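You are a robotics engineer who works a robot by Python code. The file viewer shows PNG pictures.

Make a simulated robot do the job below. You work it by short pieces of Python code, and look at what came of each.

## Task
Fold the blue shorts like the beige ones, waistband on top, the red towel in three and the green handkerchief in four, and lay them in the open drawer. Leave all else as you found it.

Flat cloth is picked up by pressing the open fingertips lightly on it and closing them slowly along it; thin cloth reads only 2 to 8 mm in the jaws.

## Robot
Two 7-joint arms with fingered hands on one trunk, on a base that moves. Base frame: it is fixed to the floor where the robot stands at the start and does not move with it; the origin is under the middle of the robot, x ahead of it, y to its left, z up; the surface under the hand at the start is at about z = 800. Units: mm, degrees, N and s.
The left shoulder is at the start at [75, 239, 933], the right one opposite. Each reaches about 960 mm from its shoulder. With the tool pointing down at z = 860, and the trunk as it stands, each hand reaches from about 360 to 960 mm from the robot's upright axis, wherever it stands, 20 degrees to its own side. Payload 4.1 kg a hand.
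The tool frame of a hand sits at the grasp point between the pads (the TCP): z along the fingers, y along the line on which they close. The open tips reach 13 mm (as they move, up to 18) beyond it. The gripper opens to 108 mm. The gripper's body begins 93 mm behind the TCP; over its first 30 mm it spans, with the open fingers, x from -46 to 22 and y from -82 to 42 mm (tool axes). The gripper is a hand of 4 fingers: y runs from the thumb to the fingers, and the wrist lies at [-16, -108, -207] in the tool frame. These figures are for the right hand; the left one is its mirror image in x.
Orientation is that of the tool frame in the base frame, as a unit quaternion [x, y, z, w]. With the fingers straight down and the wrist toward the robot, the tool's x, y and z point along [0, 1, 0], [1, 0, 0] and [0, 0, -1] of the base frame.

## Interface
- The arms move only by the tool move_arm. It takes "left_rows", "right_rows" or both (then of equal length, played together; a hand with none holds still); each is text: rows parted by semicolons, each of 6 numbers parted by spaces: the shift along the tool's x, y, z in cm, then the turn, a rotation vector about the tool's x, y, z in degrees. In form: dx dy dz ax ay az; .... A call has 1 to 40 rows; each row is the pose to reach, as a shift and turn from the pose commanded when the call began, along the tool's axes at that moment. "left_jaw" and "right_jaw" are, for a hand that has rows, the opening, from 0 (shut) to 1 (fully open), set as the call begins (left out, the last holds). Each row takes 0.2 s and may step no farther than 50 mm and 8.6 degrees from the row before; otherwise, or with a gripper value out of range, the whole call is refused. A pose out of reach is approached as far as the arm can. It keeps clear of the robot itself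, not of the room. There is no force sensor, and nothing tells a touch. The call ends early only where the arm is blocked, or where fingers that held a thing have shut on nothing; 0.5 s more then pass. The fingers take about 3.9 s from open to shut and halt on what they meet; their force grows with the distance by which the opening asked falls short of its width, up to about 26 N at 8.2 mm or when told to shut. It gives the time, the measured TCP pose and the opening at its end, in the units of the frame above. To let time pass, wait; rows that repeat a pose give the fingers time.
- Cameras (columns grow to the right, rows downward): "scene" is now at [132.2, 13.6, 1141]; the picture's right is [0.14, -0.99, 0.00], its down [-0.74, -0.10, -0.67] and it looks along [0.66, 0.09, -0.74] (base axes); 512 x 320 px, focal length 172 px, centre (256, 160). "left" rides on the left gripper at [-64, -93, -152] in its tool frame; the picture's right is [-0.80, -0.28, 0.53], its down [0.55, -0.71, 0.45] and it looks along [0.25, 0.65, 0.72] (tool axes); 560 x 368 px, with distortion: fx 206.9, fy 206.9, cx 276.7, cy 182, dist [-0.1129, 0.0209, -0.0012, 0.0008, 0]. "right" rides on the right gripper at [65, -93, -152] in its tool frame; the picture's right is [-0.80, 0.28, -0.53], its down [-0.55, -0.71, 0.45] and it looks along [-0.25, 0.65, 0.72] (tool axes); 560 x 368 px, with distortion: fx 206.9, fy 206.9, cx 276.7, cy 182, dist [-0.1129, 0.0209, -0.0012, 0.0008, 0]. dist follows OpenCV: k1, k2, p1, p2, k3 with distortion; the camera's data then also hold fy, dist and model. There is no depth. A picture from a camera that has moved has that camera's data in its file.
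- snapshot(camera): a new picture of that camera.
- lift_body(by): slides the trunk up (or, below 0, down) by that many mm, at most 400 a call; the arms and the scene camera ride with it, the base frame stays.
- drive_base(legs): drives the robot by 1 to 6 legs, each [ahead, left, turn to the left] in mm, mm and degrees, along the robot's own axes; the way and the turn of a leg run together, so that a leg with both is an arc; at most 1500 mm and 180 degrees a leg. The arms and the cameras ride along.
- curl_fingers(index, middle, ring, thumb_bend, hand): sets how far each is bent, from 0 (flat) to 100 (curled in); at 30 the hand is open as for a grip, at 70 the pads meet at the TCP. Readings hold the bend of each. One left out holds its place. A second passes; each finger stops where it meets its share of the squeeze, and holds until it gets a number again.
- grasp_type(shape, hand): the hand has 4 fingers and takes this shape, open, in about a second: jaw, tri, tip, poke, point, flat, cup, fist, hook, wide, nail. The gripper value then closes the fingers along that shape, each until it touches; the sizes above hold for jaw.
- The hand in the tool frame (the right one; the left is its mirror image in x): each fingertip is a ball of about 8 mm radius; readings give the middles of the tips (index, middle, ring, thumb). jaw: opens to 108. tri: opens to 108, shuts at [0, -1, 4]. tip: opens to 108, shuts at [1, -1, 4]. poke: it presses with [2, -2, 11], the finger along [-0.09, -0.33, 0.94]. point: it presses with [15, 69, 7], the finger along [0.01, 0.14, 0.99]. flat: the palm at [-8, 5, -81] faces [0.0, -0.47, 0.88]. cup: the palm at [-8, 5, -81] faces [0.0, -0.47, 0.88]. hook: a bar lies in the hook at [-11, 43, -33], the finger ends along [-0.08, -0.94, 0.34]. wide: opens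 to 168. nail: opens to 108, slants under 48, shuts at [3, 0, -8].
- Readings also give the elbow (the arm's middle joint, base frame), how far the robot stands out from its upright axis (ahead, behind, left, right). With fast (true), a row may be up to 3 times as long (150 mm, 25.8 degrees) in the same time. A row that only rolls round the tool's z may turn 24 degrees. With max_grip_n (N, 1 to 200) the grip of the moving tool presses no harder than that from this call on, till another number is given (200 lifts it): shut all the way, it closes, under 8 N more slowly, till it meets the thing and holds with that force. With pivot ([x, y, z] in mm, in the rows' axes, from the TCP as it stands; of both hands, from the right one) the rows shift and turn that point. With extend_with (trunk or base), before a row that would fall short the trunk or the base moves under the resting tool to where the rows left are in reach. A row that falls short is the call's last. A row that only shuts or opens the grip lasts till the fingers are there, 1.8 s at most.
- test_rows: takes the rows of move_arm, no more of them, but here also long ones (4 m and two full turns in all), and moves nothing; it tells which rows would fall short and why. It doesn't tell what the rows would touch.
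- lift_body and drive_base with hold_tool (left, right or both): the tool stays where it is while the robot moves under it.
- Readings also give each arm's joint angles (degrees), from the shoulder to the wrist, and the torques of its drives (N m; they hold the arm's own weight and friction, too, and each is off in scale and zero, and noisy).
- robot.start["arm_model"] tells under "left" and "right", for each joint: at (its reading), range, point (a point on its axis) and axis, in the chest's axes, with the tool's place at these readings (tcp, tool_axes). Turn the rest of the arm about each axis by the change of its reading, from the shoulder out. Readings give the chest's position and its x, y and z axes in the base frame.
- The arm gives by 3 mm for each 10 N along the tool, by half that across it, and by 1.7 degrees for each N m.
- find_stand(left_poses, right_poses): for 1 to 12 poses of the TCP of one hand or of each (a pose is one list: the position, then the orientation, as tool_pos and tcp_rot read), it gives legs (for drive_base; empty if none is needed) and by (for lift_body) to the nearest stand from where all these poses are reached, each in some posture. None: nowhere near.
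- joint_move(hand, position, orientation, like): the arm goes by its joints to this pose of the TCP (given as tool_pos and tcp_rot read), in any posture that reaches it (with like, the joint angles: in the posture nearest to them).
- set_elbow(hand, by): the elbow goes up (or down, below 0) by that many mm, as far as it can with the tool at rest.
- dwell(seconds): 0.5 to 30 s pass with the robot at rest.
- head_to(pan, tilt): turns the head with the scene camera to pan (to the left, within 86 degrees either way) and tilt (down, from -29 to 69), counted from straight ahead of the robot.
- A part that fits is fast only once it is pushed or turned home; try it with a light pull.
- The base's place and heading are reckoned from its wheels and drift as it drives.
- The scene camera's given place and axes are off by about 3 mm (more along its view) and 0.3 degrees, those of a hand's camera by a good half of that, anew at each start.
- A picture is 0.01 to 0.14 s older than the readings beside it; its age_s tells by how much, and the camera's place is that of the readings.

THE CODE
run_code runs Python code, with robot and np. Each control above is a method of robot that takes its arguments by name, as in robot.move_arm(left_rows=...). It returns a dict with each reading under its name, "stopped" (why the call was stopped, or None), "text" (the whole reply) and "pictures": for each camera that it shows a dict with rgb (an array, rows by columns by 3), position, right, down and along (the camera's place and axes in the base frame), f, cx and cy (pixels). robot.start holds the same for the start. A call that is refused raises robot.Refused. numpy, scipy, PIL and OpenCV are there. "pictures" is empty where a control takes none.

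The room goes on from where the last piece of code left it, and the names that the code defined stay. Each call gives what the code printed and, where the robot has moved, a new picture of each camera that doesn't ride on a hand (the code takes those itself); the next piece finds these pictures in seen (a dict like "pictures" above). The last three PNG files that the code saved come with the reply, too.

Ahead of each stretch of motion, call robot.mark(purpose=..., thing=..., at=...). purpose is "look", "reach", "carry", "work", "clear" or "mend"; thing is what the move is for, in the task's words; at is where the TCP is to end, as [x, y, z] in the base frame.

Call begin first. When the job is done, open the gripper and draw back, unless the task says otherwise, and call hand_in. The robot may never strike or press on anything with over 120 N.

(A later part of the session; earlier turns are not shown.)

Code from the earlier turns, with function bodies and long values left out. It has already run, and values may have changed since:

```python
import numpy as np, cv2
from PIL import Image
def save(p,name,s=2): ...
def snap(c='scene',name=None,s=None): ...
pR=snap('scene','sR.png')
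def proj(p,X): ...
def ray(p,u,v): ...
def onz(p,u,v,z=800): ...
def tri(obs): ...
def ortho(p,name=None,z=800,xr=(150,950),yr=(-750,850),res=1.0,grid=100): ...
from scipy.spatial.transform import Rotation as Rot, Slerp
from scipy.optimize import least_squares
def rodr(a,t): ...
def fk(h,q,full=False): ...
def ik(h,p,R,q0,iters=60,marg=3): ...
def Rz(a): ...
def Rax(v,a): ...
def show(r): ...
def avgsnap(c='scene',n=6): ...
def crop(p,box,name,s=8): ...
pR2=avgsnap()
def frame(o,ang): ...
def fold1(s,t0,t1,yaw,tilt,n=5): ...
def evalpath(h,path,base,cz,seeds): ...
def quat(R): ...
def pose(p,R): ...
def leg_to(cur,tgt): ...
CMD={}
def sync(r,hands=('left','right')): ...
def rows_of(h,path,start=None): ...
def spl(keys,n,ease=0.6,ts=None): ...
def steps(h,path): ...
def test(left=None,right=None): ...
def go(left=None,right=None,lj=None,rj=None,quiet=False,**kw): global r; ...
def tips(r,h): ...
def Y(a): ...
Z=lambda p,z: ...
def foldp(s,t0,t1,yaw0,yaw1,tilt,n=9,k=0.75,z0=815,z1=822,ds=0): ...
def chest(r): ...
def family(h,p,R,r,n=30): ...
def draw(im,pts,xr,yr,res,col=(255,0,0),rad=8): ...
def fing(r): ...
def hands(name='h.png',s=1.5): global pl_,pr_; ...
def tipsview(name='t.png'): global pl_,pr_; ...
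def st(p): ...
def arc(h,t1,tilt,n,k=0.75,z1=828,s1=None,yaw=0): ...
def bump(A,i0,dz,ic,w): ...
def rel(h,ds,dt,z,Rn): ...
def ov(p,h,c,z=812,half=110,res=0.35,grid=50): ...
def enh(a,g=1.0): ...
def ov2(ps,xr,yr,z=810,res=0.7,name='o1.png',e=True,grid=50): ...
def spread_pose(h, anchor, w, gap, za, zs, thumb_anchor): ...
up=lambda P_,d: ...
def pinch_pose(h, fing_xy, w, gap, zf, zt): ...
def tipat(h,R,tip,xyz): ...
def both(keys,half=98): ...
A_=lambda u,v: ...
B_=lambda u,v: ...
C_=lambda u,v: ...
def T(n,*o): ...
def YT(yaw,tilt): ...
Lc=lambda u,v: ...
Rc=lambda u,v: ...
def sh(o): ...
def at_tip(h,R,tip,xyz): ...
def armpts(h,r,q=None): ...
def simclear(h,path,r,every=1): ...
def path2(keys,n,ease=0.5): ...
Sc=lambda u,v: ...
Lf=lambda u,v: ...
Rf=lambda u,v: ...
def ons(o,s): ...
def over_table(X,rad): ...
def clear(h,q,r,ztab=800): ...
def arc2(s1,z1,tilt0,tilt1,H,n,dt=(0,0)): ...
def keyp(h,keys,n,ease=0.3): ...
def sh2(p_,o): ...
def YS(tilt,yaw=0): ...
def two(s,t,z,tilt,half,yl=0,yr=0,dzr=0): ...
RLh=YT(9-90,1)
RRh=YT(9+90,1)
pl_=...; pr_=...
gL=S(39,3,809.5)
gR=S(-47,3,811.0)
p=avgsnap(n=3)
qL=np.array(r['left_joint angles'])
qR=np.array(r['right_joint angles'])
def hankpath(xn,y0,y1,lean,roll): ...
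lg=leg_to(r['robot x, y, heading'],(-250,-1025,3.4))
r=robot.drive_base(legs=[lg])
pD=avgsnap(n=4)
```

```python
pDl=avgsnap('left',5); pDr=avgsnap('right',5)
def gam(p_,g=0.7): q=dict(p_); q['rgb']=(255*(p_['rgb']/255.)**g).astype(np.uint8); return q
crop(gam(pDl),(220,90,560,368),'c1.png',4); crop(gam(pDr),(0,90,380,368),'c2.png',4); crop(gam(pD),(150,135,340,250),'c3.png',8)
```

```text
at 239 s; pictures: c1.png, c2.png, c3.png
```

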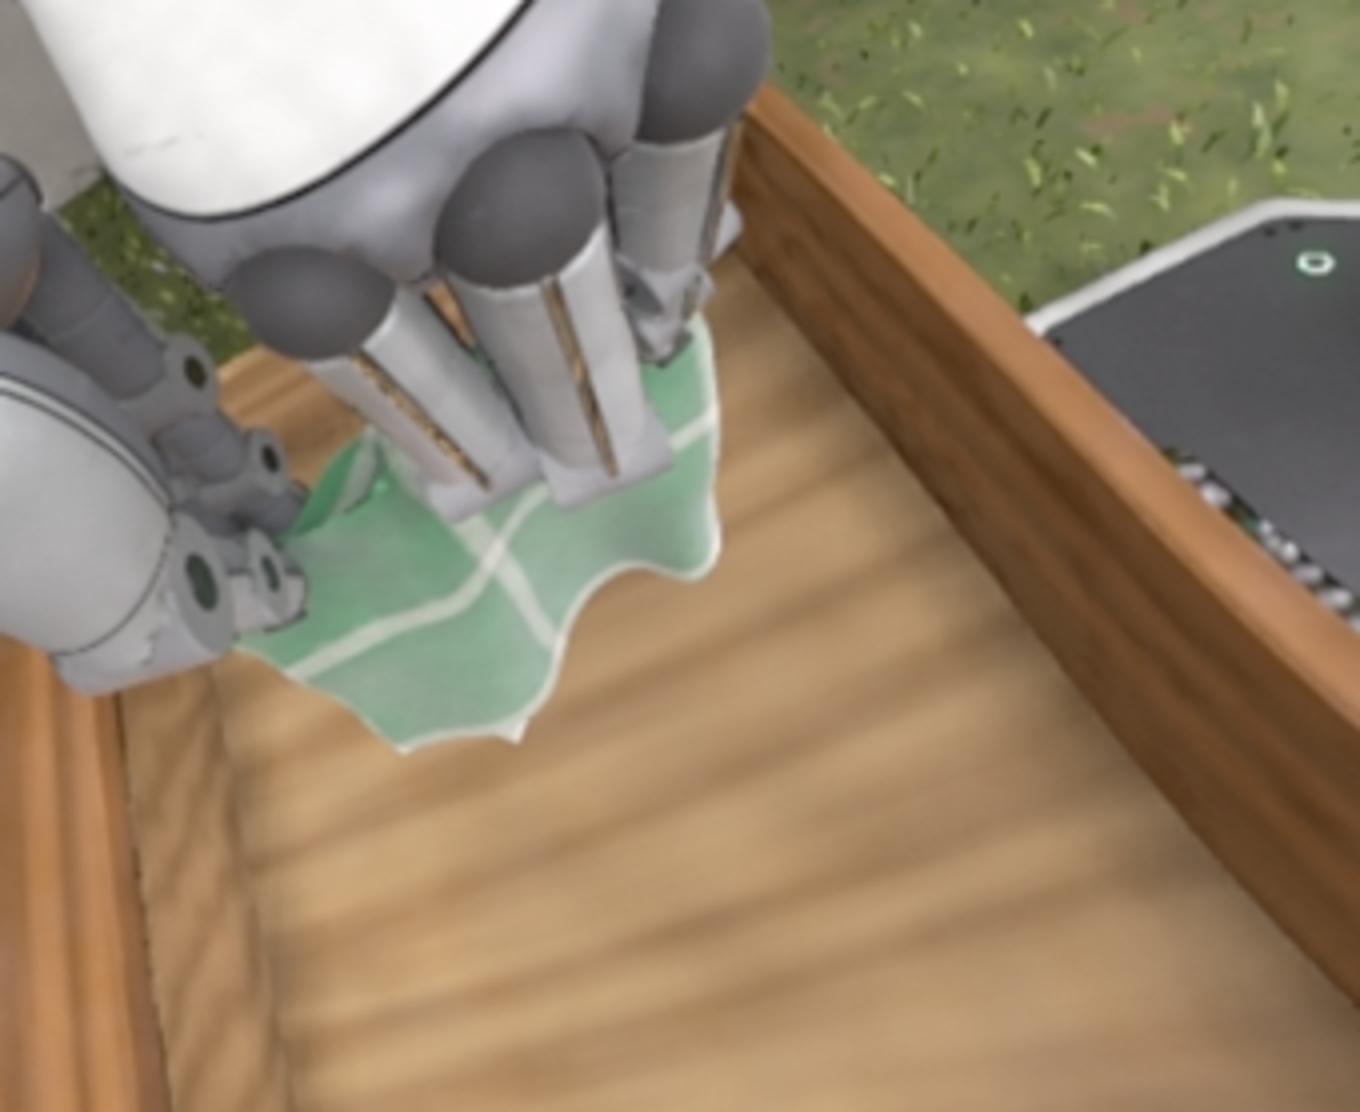

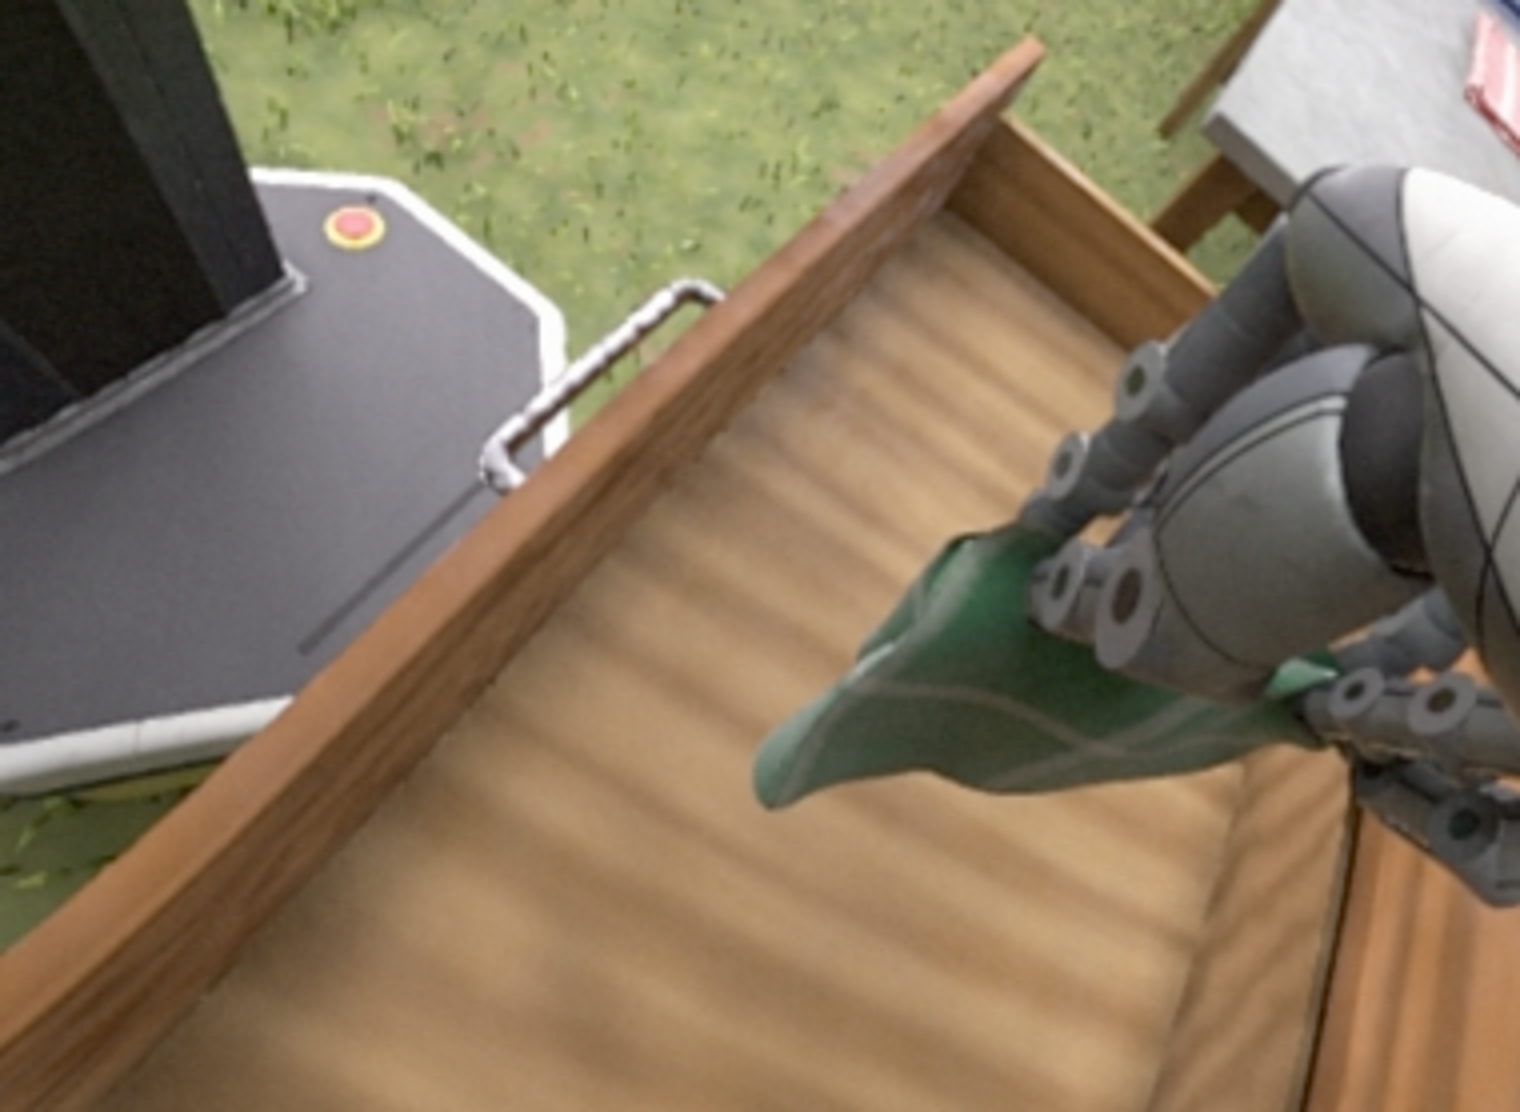

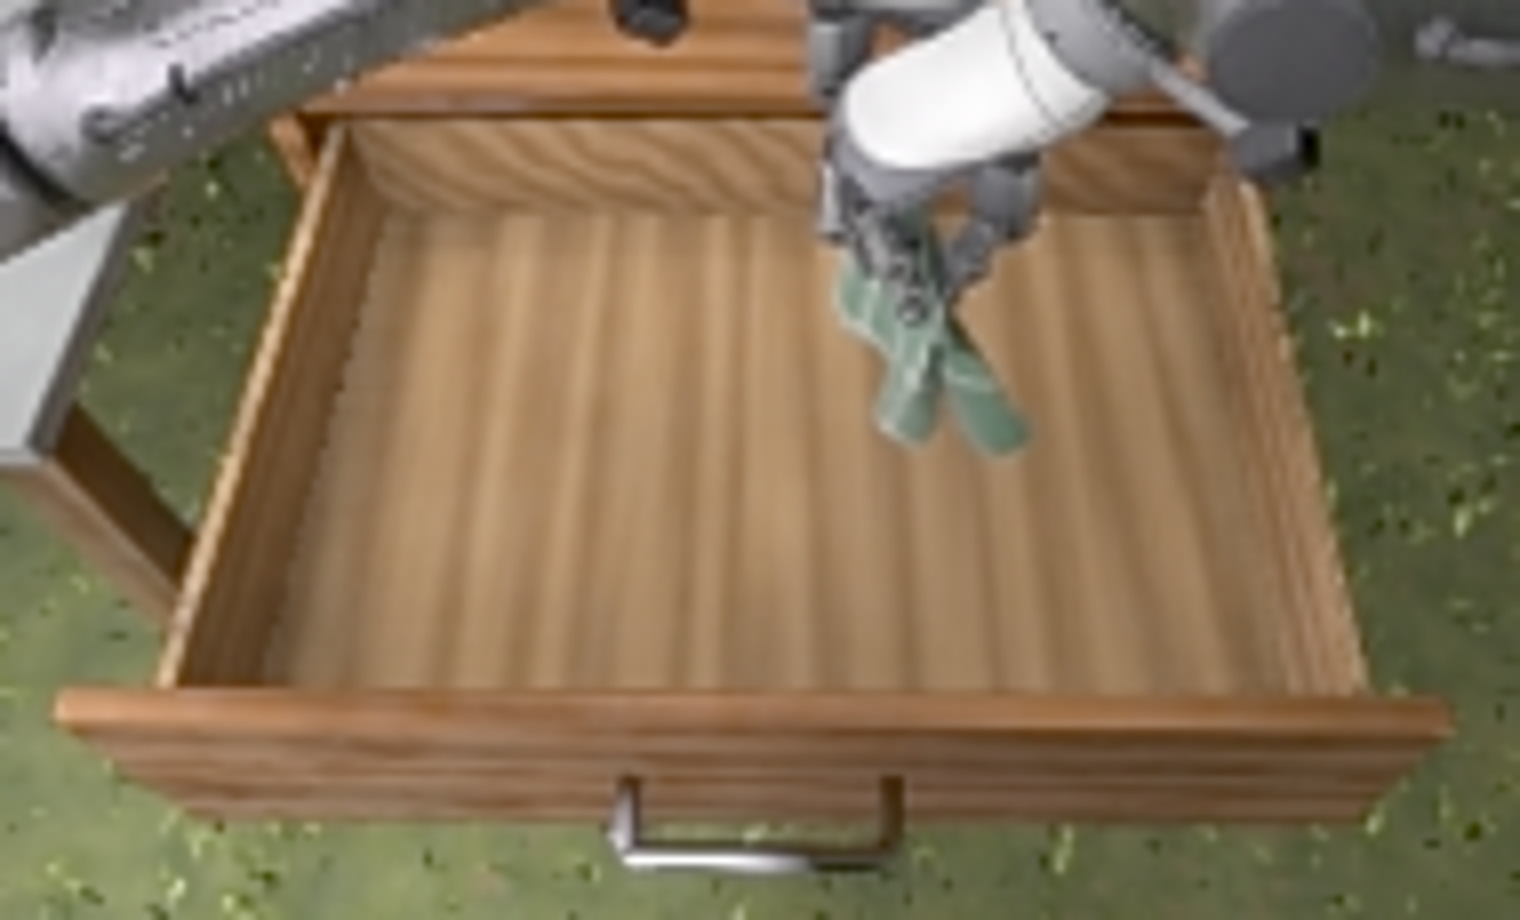

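```python
l_=lambda u,v:(pDl,220+u/4-.5,90+v/4-.5); r_=lambda u,v:(pDr,u/4-.5,90+v/4-.5); s_=lambda u,v:(pD,150+u/8,135+v/8)
# lines: (kind, a-name, z-name): 'lat' runs along t at (s,z); 'lon' runs along s at (t,z)
OBS={('lat','sf','zf'):[l_(745,270),l_(1000,585),l_(1350,1000),r_(940,212),r_(600,565),r_(205,995)],
('lat','sb','zf'):[l_(215,690),l_(262,950),l_(292,1105),r_(1245,770),r_(1190,945),r_(1148,1105),s_(400,213),s_(800,213),s_(1190,213)],
('lat','sf','zp'):[l_(750,112),l_(1050,425),l_(1355,735),r_(1040,60),r_(640,435),r_(10,1050),s_(70,689),s_(800,693),s_(1430,699)],
('lon','tl','zf'):[r_(945,210),r_(1120,348),s_(385,215),s_(263,680)],
('lon','tl','zw'):[r_(1003,118),r_(1208,300),s_(348,135),s_(178,680)],
('lon','tr','zf'):[s_(1200,215),s_(1290,690)],
('lon','tr','zw'):[s_(1240,190),s_(1355,690)]}
names=['sf','sb','zf','zp','tl','tr','zw','yaw']; x0=[120,550,600,760,300,-340,710,3]
def res(x):
    v=dict(zip(names,x)); S_,u_,v_=frame((0,-950),v['yaw']); out=[]
    for (k,an,zn),obs in OBS.items():
        P0=S_(v[an],0,v[zn]) if k=='lat' else S_(0,v[an],v[zn]); d=v_ if k=='lat' else u_
        for o in obs:
            rr=ray(*o); n=np.cross(rr,d); n/=np.linalg.norm(n); w_=0.4 if o[0] is pD else 1
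            out.append(w_*n@(P0-o[0]['position']))
    return np.array(out)
f=least_squares(res,x0); DR=dict(zip(names,np.round(f.x,1))); print(DR,np.round(f.fun,1))
# dresser's top front edge
def res2(x,obs):
    S_,u_,v_=frame((0,-950),DR['yaw']); P0=S_(x[0],0,x[1]); out=[]
    for o in obs:
        rr=ray(*o); n=np.cross(rr,v_); n/=np.linalg.norm(n); out.append(n@(P0-o[0]['position']))
    return np.array(out)
for nm,obs in {'top lower edge':[l_(120,700),l_(168,1100),r_(1352,790),r_(1305,1100),s_(400,118),s_(780,118)],'top upper edge':[l_(95,700),l_(140,1100),r_(1375,810),r_(1335,1100),s_(400,100),s_(780,100)]}.items():
    g=least_squares(res2,[500,780],args=(obs,)); print(nm,np.round(g.x),np.round(g.fun,1))
```

```text
{'sf': np.float64(111.6), 'sb': np.float64(535.4), 'zf': np.float64(612.2), 'zp': np.float64(766.6), 'tl': np.float64(287.1), 'tr': np.float64(-352.4), 'zw': np.float64(718.4), 'yaw': np.float64(2.5)} [-2.3  1.4  2.1 -3.8 -2.1 -1.7 -0.6 -1.6 -1.5 -1.2  2.1 -1.   4.1  3.4
  2.7  2.   1.5  1.3  0.4 -1.1 -1.6  3.7  3.5  3.8 -0.4  2.6 -0.8 -1.5
  2.9 -2.2 -2.1 -1.1 -0.  -0.1  0.9 -0.7]
top lower edge [515. 745.] [-1.8 -3.1 -0.6 -7.2  6.9  5.7]
top upper edge [509. 771.] [-3.4 -3.2 -0.7 -5.8  7.2  5.9]
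at 239 s; pictures: none, as the robot has not moved
```

```python
S,su,sv=frame((0,-950),DR['yaw'])
def hk(s,t,z,lean,roll):
    Rb=Rax(sv,lean)@Rax(su,roll)
    return (S(s+87,t,z),Rb@YT(2.5-90,1)),(S(s,t,z),Rb@YT(2.5+90,1))
def pathk(K,n,ease=0.5):
    kl=[CMD['left']]+[k[0] for k in K]; kr=[CMD['right']]+[k[1] for k in K]
    d=[max(np.linalg.norm(kl[i+1][0]-kl[i][0]),np.linalg.norm(kr[i+1][0]-kr[i][0]),5.8*np.degrees(Rot.from_matrix(kr[i+1][1]@kr[i][1].T).magnitude()),5.8*np.degrees(Rot.from_matrix(kl[i+1][1]@kl[i][1].T).magnitude())) for i in range(len(K))]
    ts=np.r_[0,np.cumsum(d)]
    return spl(kl,n,ease,ts),spl(kr,n,ease,ts)
print(st(CMD['left'][0]),st(CMD['right'][0]))
a,b=pathk([hk(205,-30,860,6,0),hk(192,20,760,10,0)],13)
K=[hk(188,-60,715,10,5),hk(185,-190,635,10,15)]
t=test(a+[k[0] for k in K],b+[k[1] for k in K])
if t['text'].startswith('every'):
    robot.mark(purpose="carry",thing="green handkerchief",at=[float(x) for x in K[-1][1][0]])
    go(a,b); pl_=avgsnap('left',5); pr_=avgsnap('right',5); hands_l,hands_r=pl_,pr_
    im=Image.fromarray(np.hstack([pl_['rgb'],pr_['rgb']])); im.resize((1680,552),Image.LANCZOS).save('h.png')
    p=avgsnap(n=3); crop(p,(150,135,340,250),'c1.png',6); print(r['left_elbow'],r['right_elbow'])
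```

```text
(np.float64(323.432663315903), np.float64(-100.30340124034541)) (np.float64(236.5827404453734), np.float64(-108.72307447527909))
L step [152.7  10. ]
R step [152.7  10. ]
every row is in reach
left fingertips at the last pose, as now bent (base frame): [[269.0, -1129.0, 633.0], [286.0, -1129.0, 629.0], [306.0, -1127.0, 631.0], [279.0, -1115.0, 636.0]]
right fingertips at the last pose, as now bent (base frame): [[184.0, -1129.0, 634.0], [205.0, -1126.0, 630.0], [221.0, -1128.0, 630.0], [193.0, -1143.0, 629.0]]
left pos [277.9, -917.7, 760.2] err [0.  0.1 0.2] [-0.2 -0.1  0.1] gap 0.0 q [37.9, 37.0, -53.7, 93.0, 84.7, -63.4, -43.0]
right pos [191.5, -921.5, 760.2] err [0.6 0.1 0.2] [-0.1 -0.2  0.1] gap 0.0 q [47.5, 23.9, -77.0, 99.2, 66.2, -47.7, -9.6]
[48.0, -606.0, 1033.0] [136.0, -1350.0, 1033.0]
at 244 s; pictures: scene, h.png, c1.png
```

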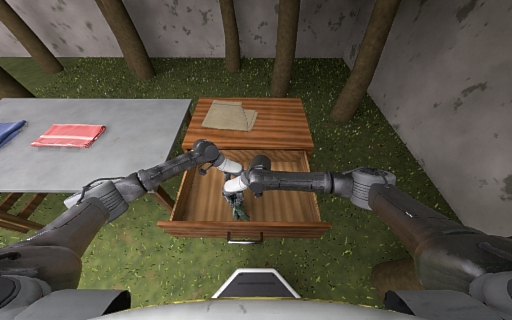

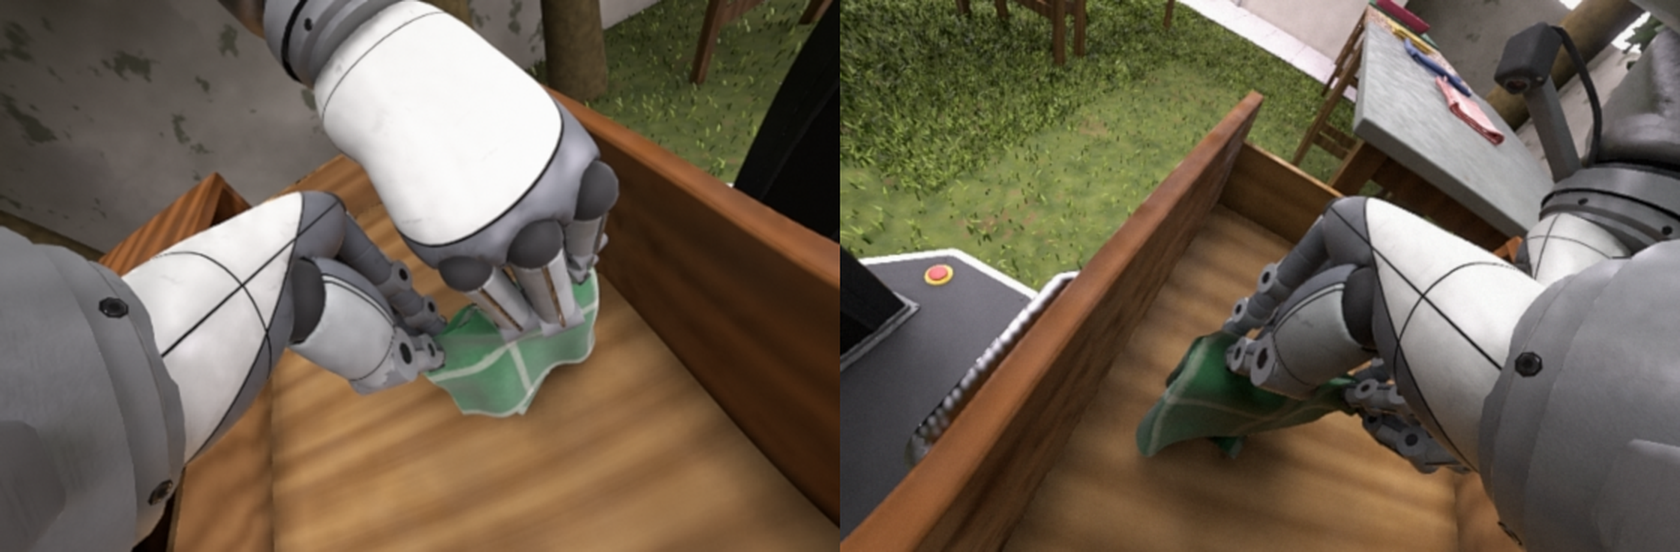

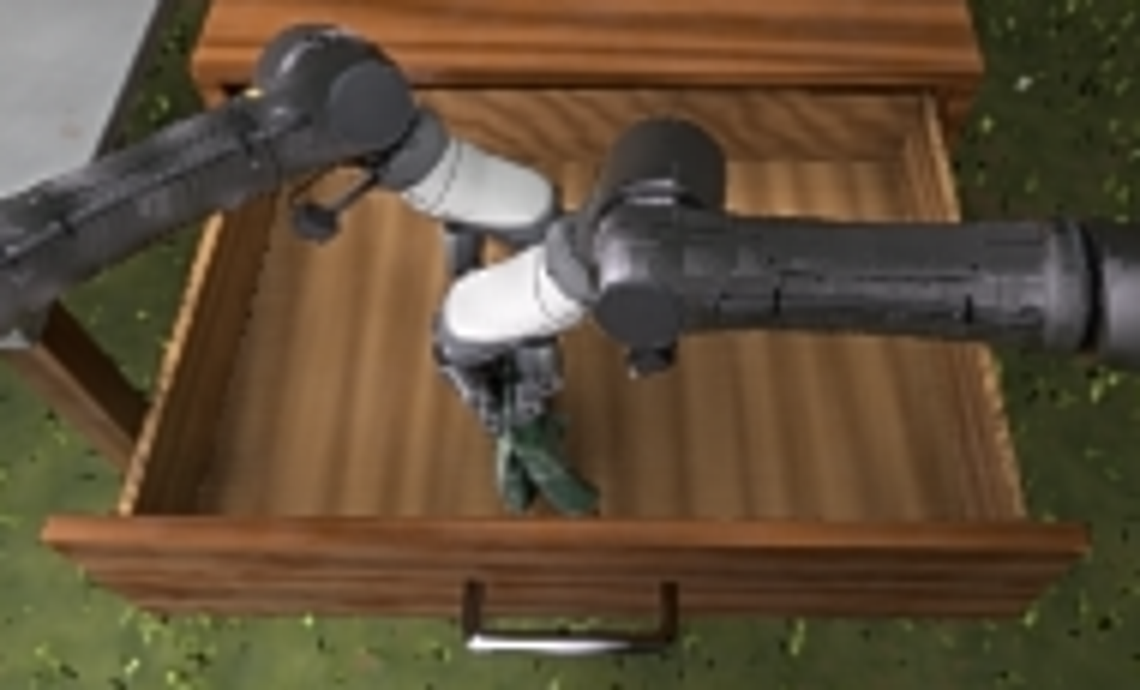

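```python
from scipy.ndimage import gaussian_filter, map_coordinates
def patch(p_,z,sr,tr):
    ss,tt=np.meshgrid(np.arange(*sr,2.),np.arange(*tr,2.),indexing='ij')
    X=S(0,0,z)+ss[...,None]*su+tt[...,None]*sv; uv=proj(p_,X)
    ok=np.isfinite(uv[...,0])&(uv[...,0]>2)&(uv[...,0]<p_['rgb'].shape[1]-3)&(uv[...,1]>2)&(uv[...,1]<p_['rgb'].shape[0]-3)
    uv=np.nan_to_num(uv); rgb=np.stack([map_coordinates(p_['rgb'][...,c].astype(float),[uv[...,1],uv[...,0]],order=1) for c in range(3)],-1)
    ok&=(rgb[...,0]>1.2*rgb[...,1])&(rgb[...,1]>1.25*rgb[...,2])
    g=np.log(rgb[...,0]+3); w_=ok.astype(float)
    lo=lambda s_:gaussian_filter(g*w_,s_)/np.maximum(gaussian_filter(w_,s_),1e-3)
    return lo(1)-lo(8),gaussian_filter(w_,3)>0.97
for nm,(p1,p2) in {'LL':(pDl,hands_l),'RR':(pDr,hands_r),'LR':(pDl,hands_r),'RL':(pDr,hands_l),'LR2':(hands_l,hands_r)}.items():
    sc=[]
    zs=np.arange(585,640,1.)
    for z in zs:
        g1,m1=patch(p1,z,(150,500),(-300,250)); g2,m2=patch(p2,z,(150,500),(-300,250)); m=m1&m2
        sc.append(np.corrcoef(g1[m],g2[m])[0,1] if m.sum()>300 else -1)
    print(nm,zs[np.argmax(sc)],round(max(sc),2),m.sum())
Lf=lambda u,v:(pl_,u/1.5-.5,v/1.5-.5); Rf=lambda u,v:(pr_,(u-840)/1.5-.5,v/1.5-.5)
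X=T('tube',Rf(1148,458),(p,150+590/6,135+512/6)); print(st(X))
X=T('tip',Lf(521,414),Rf(1233,457)); print(st(X))
```

```text
LL 616.0 0.94 4365
RR 611.0 0.79 3375
LR 590.0 0.79 5976
RL 611.0 0.83 4583
LR2 609.0 0.64 3311
tube [ 185. -980.  538.] 0.2
(np.float64(183.45745066298718), np.float64(-38.02686095309453))
tip [ 268. -923.  495.] 10.2
(np.float64(269.34206624427446), np.float64(14.81122732167614))
at 244 s; pictures: none, as the robot has not moved
```

```python
import inspect
print(CMD)
hands('h.png')
p=snap('scene'); save(p,'s.png') if False else None
from PIL import Image
Image.fromarray(p['rgb']).resize((1536,960),Image.LANCZOS).save('s.png')
```

```text
{'left': (array([ 277.86206607, -917.84922649,  760.        ]), array([[ 0.98387043,  0.04664044, -0.17269522],
       [ 0.04295671, -0.99876387, -0.02500907],
       [-0.17364818,  0.01718727, -0.98465776]])), 'right': (array([ 190.9448708 , -921.64411319,  760.        ]), array([[-0.98387043, -0.04058505, -0.17421774],
       [-0.04295671,  0.99902825,  0.00986252],
       [ 0.17364818,  0.01718727, -0.98465776]]))}
at 244 s; pictures: h.png, s.png
```

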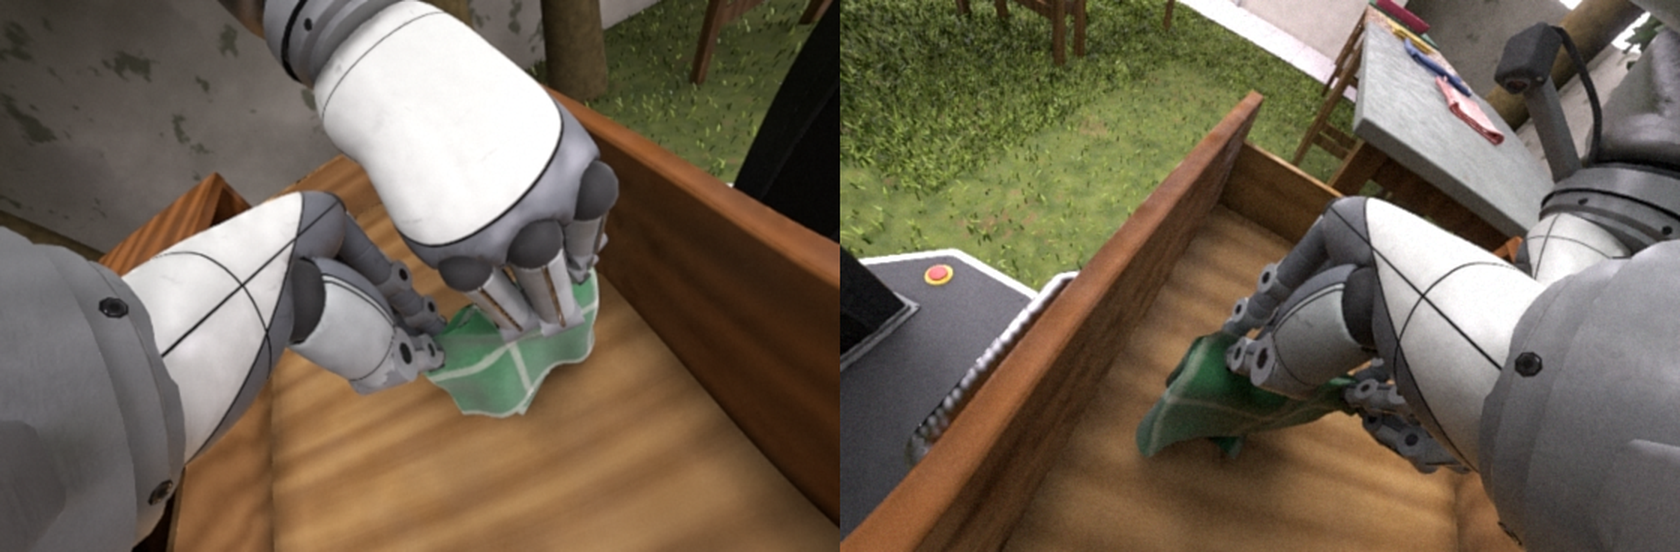

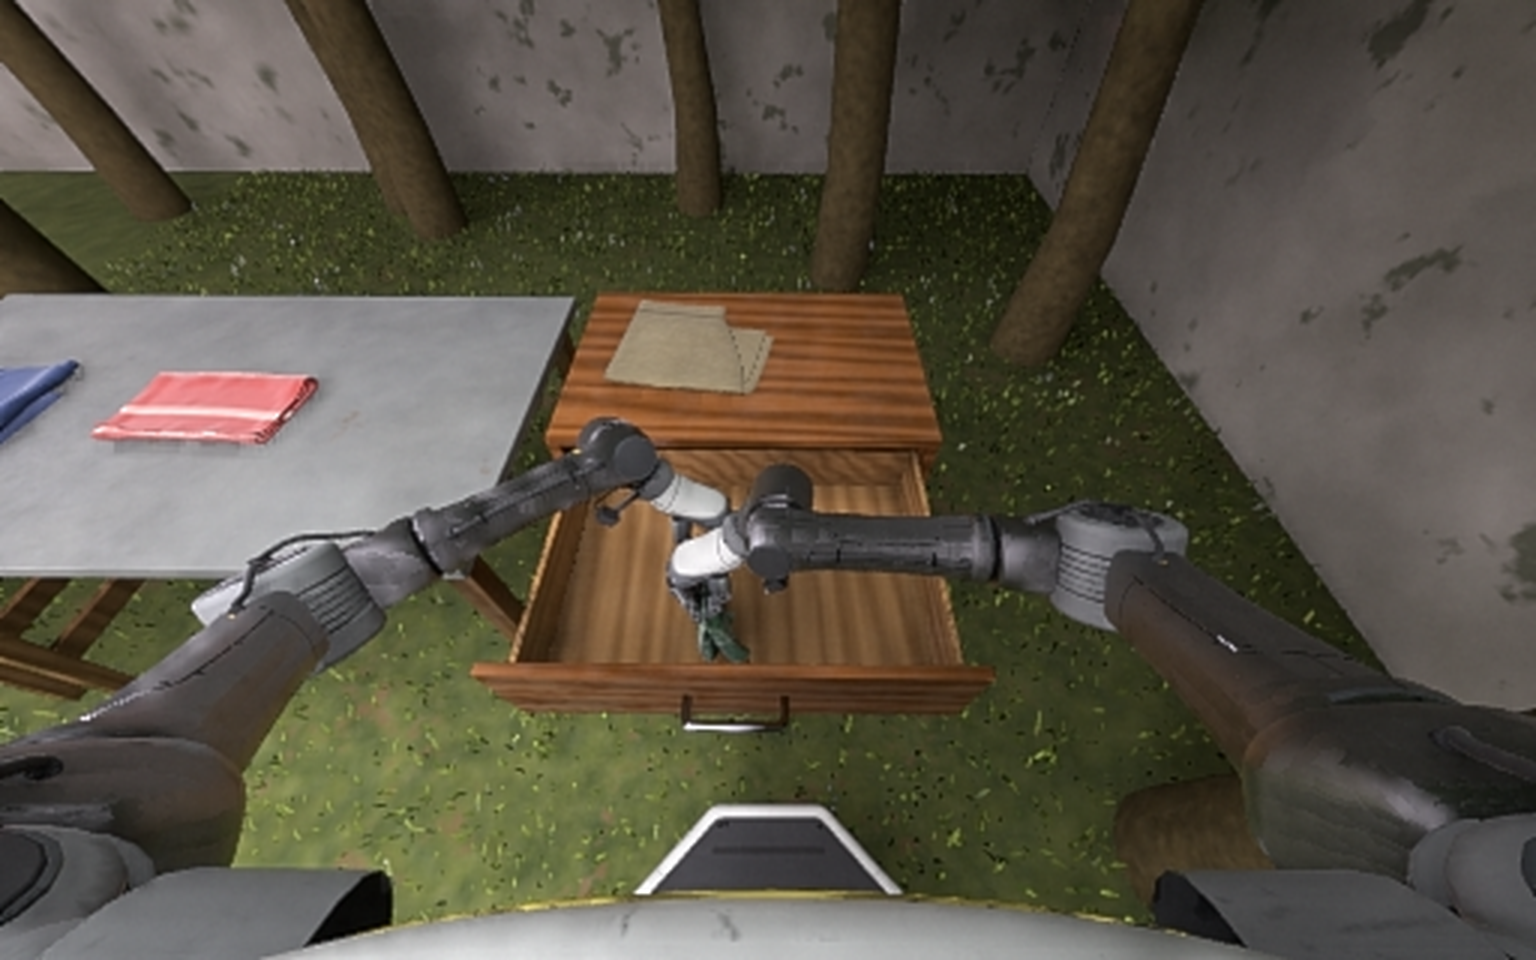

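```python
L,R=pathk([hk(190,-15,732,10,2),hk(188,-75,706,10,6),hk(186,-135,668,10,11)],12,0.4)
test(L,R)
robot.mark(purpose='carry',thing='green handkerchief',at=[float(v) for v in S(185,-190,635)])
go(L,R)
hands('h.png')
p=snap('scene'); crop(p,(170,120,340,250),'s.png',7)
```

```text
L step [18.7  1.2]
R step [18.7  1.2]
every row is in reach
left fingertips at the last pose, as now bent (base frame): [[268.0, -1074.0, 666.0], [284.0, -1074.0, 662.0], [305.0, -1072.0, 664.0], [278.0, -1060.0, 668.0]]
right fingertips at the last pose, as now bent (base frame): [[182.0, -1074.0, 667.0], [204.0, -1072.0, 662.0], [219.0, -1074.0, 664.0], [191.0, -1088.0, 663.0]]
left pos [278.5, -1074.8, 669.0] err [-0.1 -1.8  1. ] [ 0.1  0.2 -0. ] gap 0.0 q [44.7, 11.1, -66.0, 67.7, 70.0, -60.5, -35.3]
right pos [192.2, -1078.0, 668.7] err [ 0.5 -1.2  0.7] [-0.3  0.2  0.1] gap 0.0 q [34.4, 39.0, -71.8, 94.0, 93.2, -36.4, -51.0]
at 247 s; pictures: scene, h.png, s.png
```

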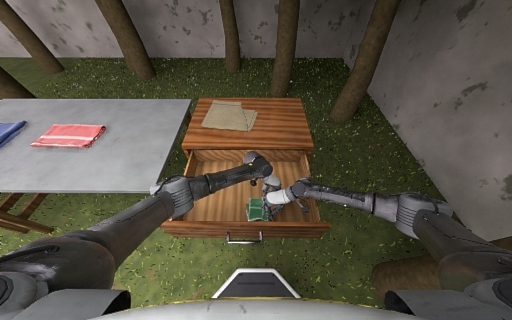

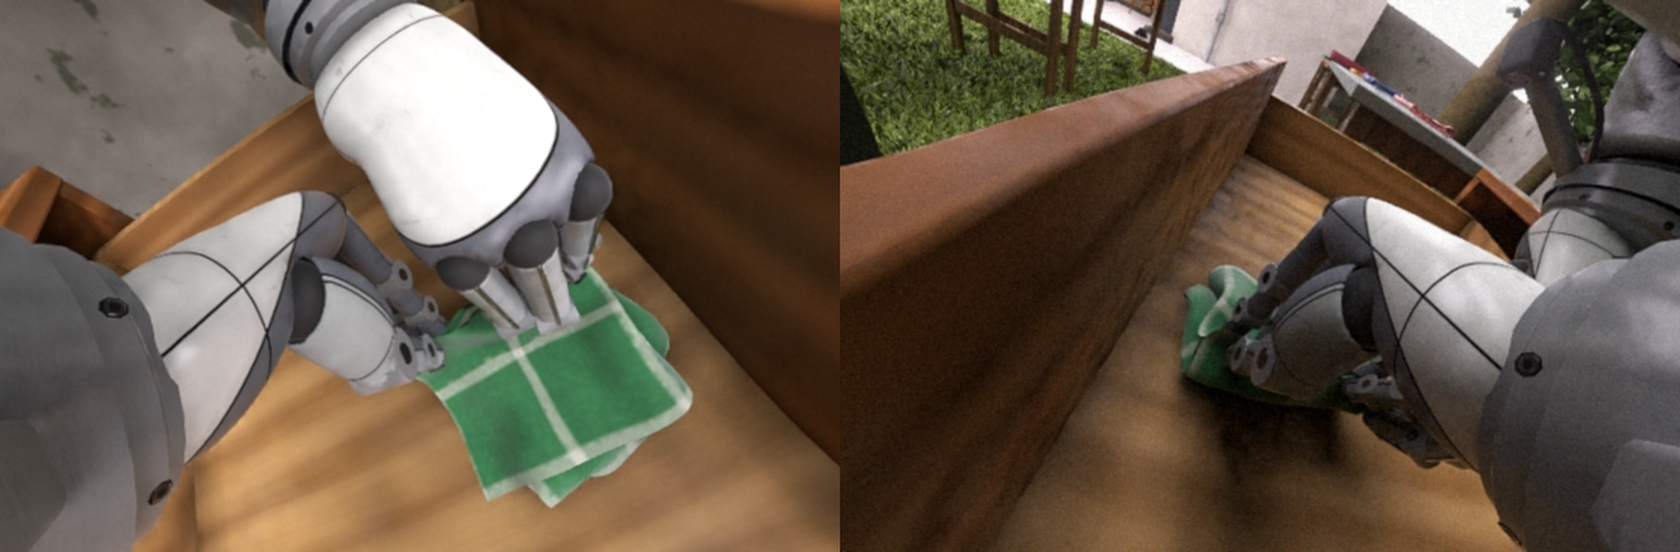

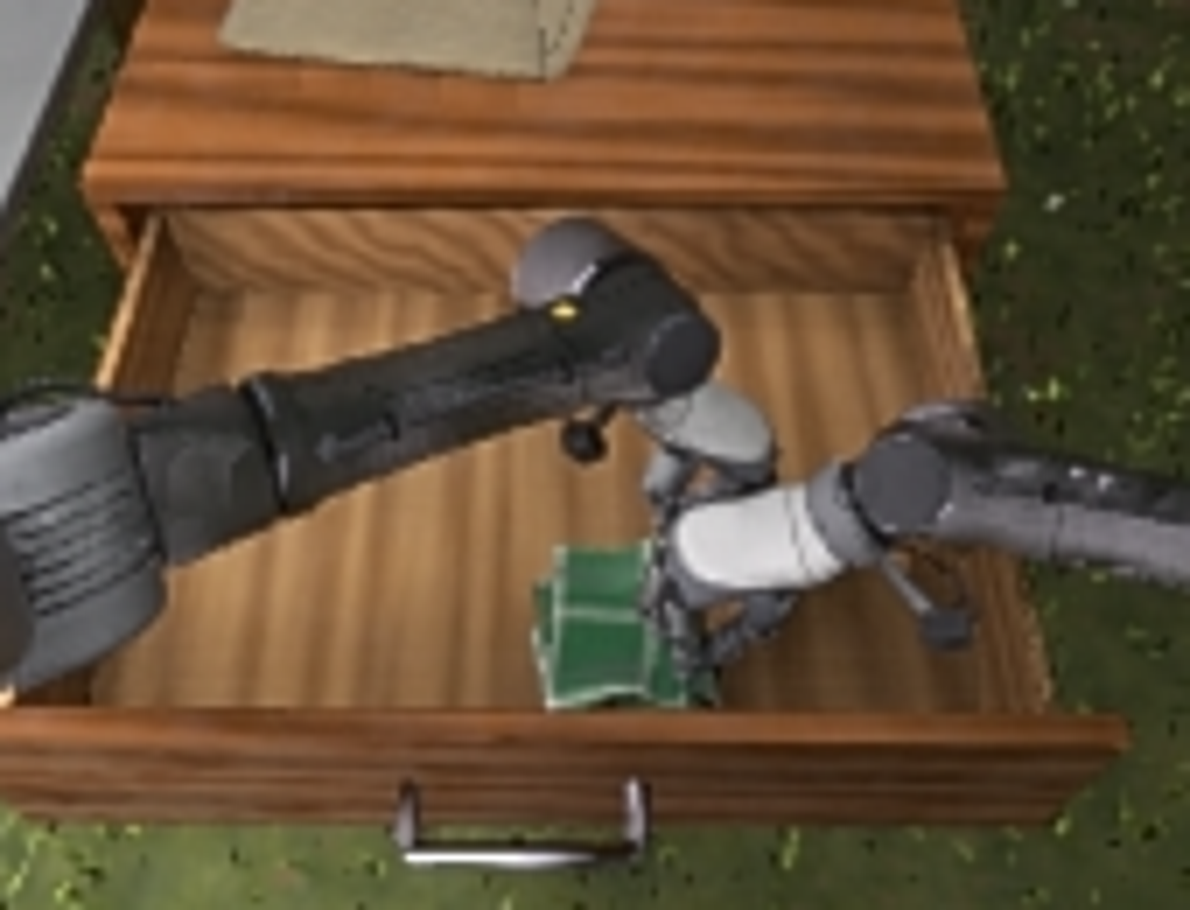

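```python
pl_=avgsnap('left',4); pr_=avgsnap('right',4); ps=avgsnap('scene',4)
crop(pl_,(260,160,490,360),'a.png',5)
crop(pr_,(190,150,420,330),'b.png',5)
ov2([pl_,ps],(90,350),(-1170,-900),z=616,res=0.4,name='o1.png')
print(pl_['position'],pr_['position'],st(pr_['position']))
```

```text
[  241.6 -1011.4   843.8] [  156.8 -1202.3   807.3] (np.float64(145.64558971176103), np.float64(-258.89938624398735))
at 247 s; pictures: a.png, b.png, o1.png
```

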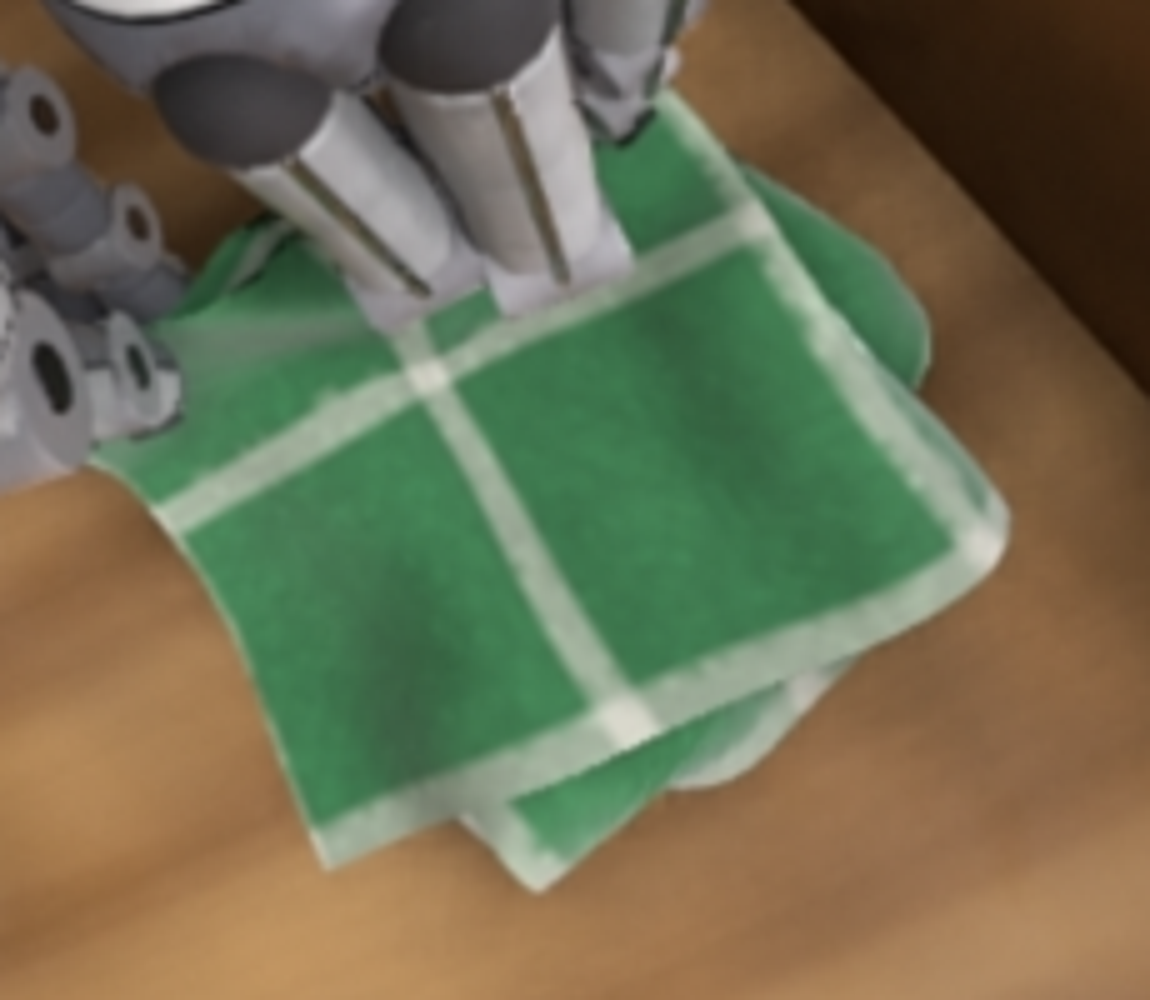

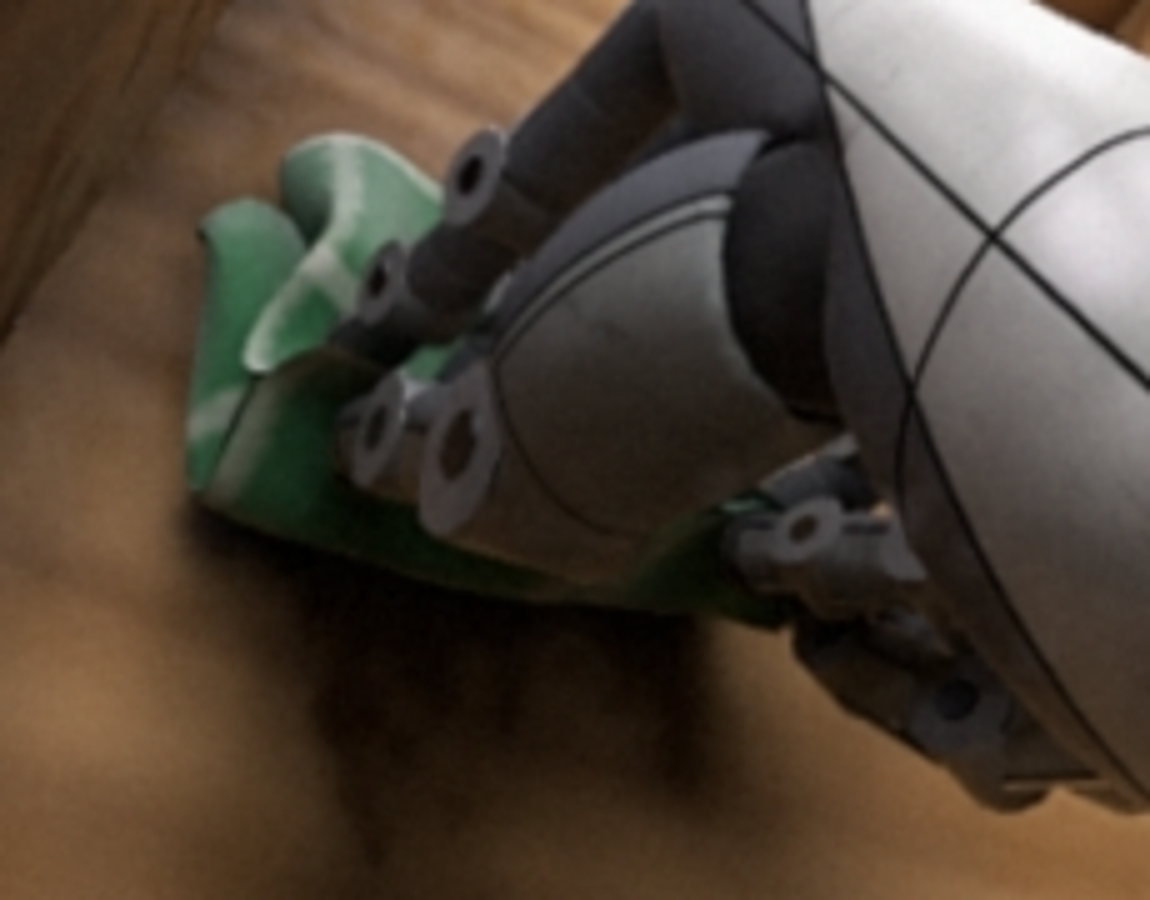

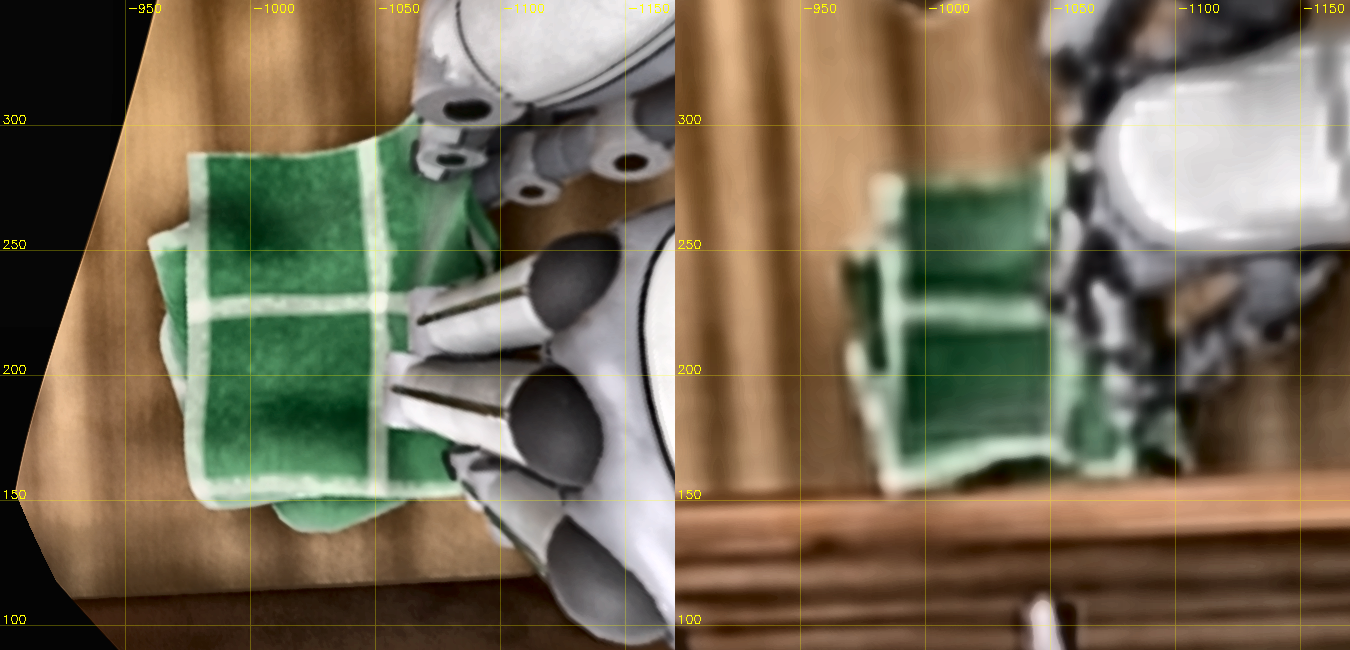

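```python
L,R=pathk([hk(188,-170,652,10,11),hk(191,-212,641,10,10)],7,0.4)
test(L,R)
go(L,R)
pl_=avgsnap('left',3); pr_=avgsnap('right',3); ps=avgsnap('scene',3)
crop(pl_,(260,160,490,360),'a.png',5)
crop(pr_,(190,150,420,330),'b.png',5)
ov2([pl_,ps],(90,350),(-1230,-960),z=616,res=0.4,name='o1.png')
```

```text
L step [14.2  0.3]
R step [14.2  0.3]
every row is in reach
left fingertips at the last pose, as now bent (base frame): [[276.0, -1151.0, 639.0], [293.0, -1151.0, 635.0], [313.0, -1149.0, 637.0], [286.0, -1136.0, 640.0]]
right fingertips at the last pose, as now bent (base frame): [[191.0, -1151.0, 640.0], [212.0, -1149.0, 635.0], [228.0, -1151.0, 636.0], [200.0, -1165.0, 636.0]]
left pos [286.5, -1150.1, 641.4] err [-0.5 -0.4  0.4] [ 0.1  0.1 -0.1] gap 0.0 q [50.7, -3.1, -70.0, 44.4, 78.2, -53.3, -43.7]
right pos [200.2, -1155.2, 641.6] err [ 0.1 -1.7  0.6] [ 0.   0.3 -0.1] gap 0.0 q [31.3, 42.7, -67.5, 87.7, 103.6, -41.4, -66.5]
at 249 s; pictures: scene, a.png, b.png, o1.png
```

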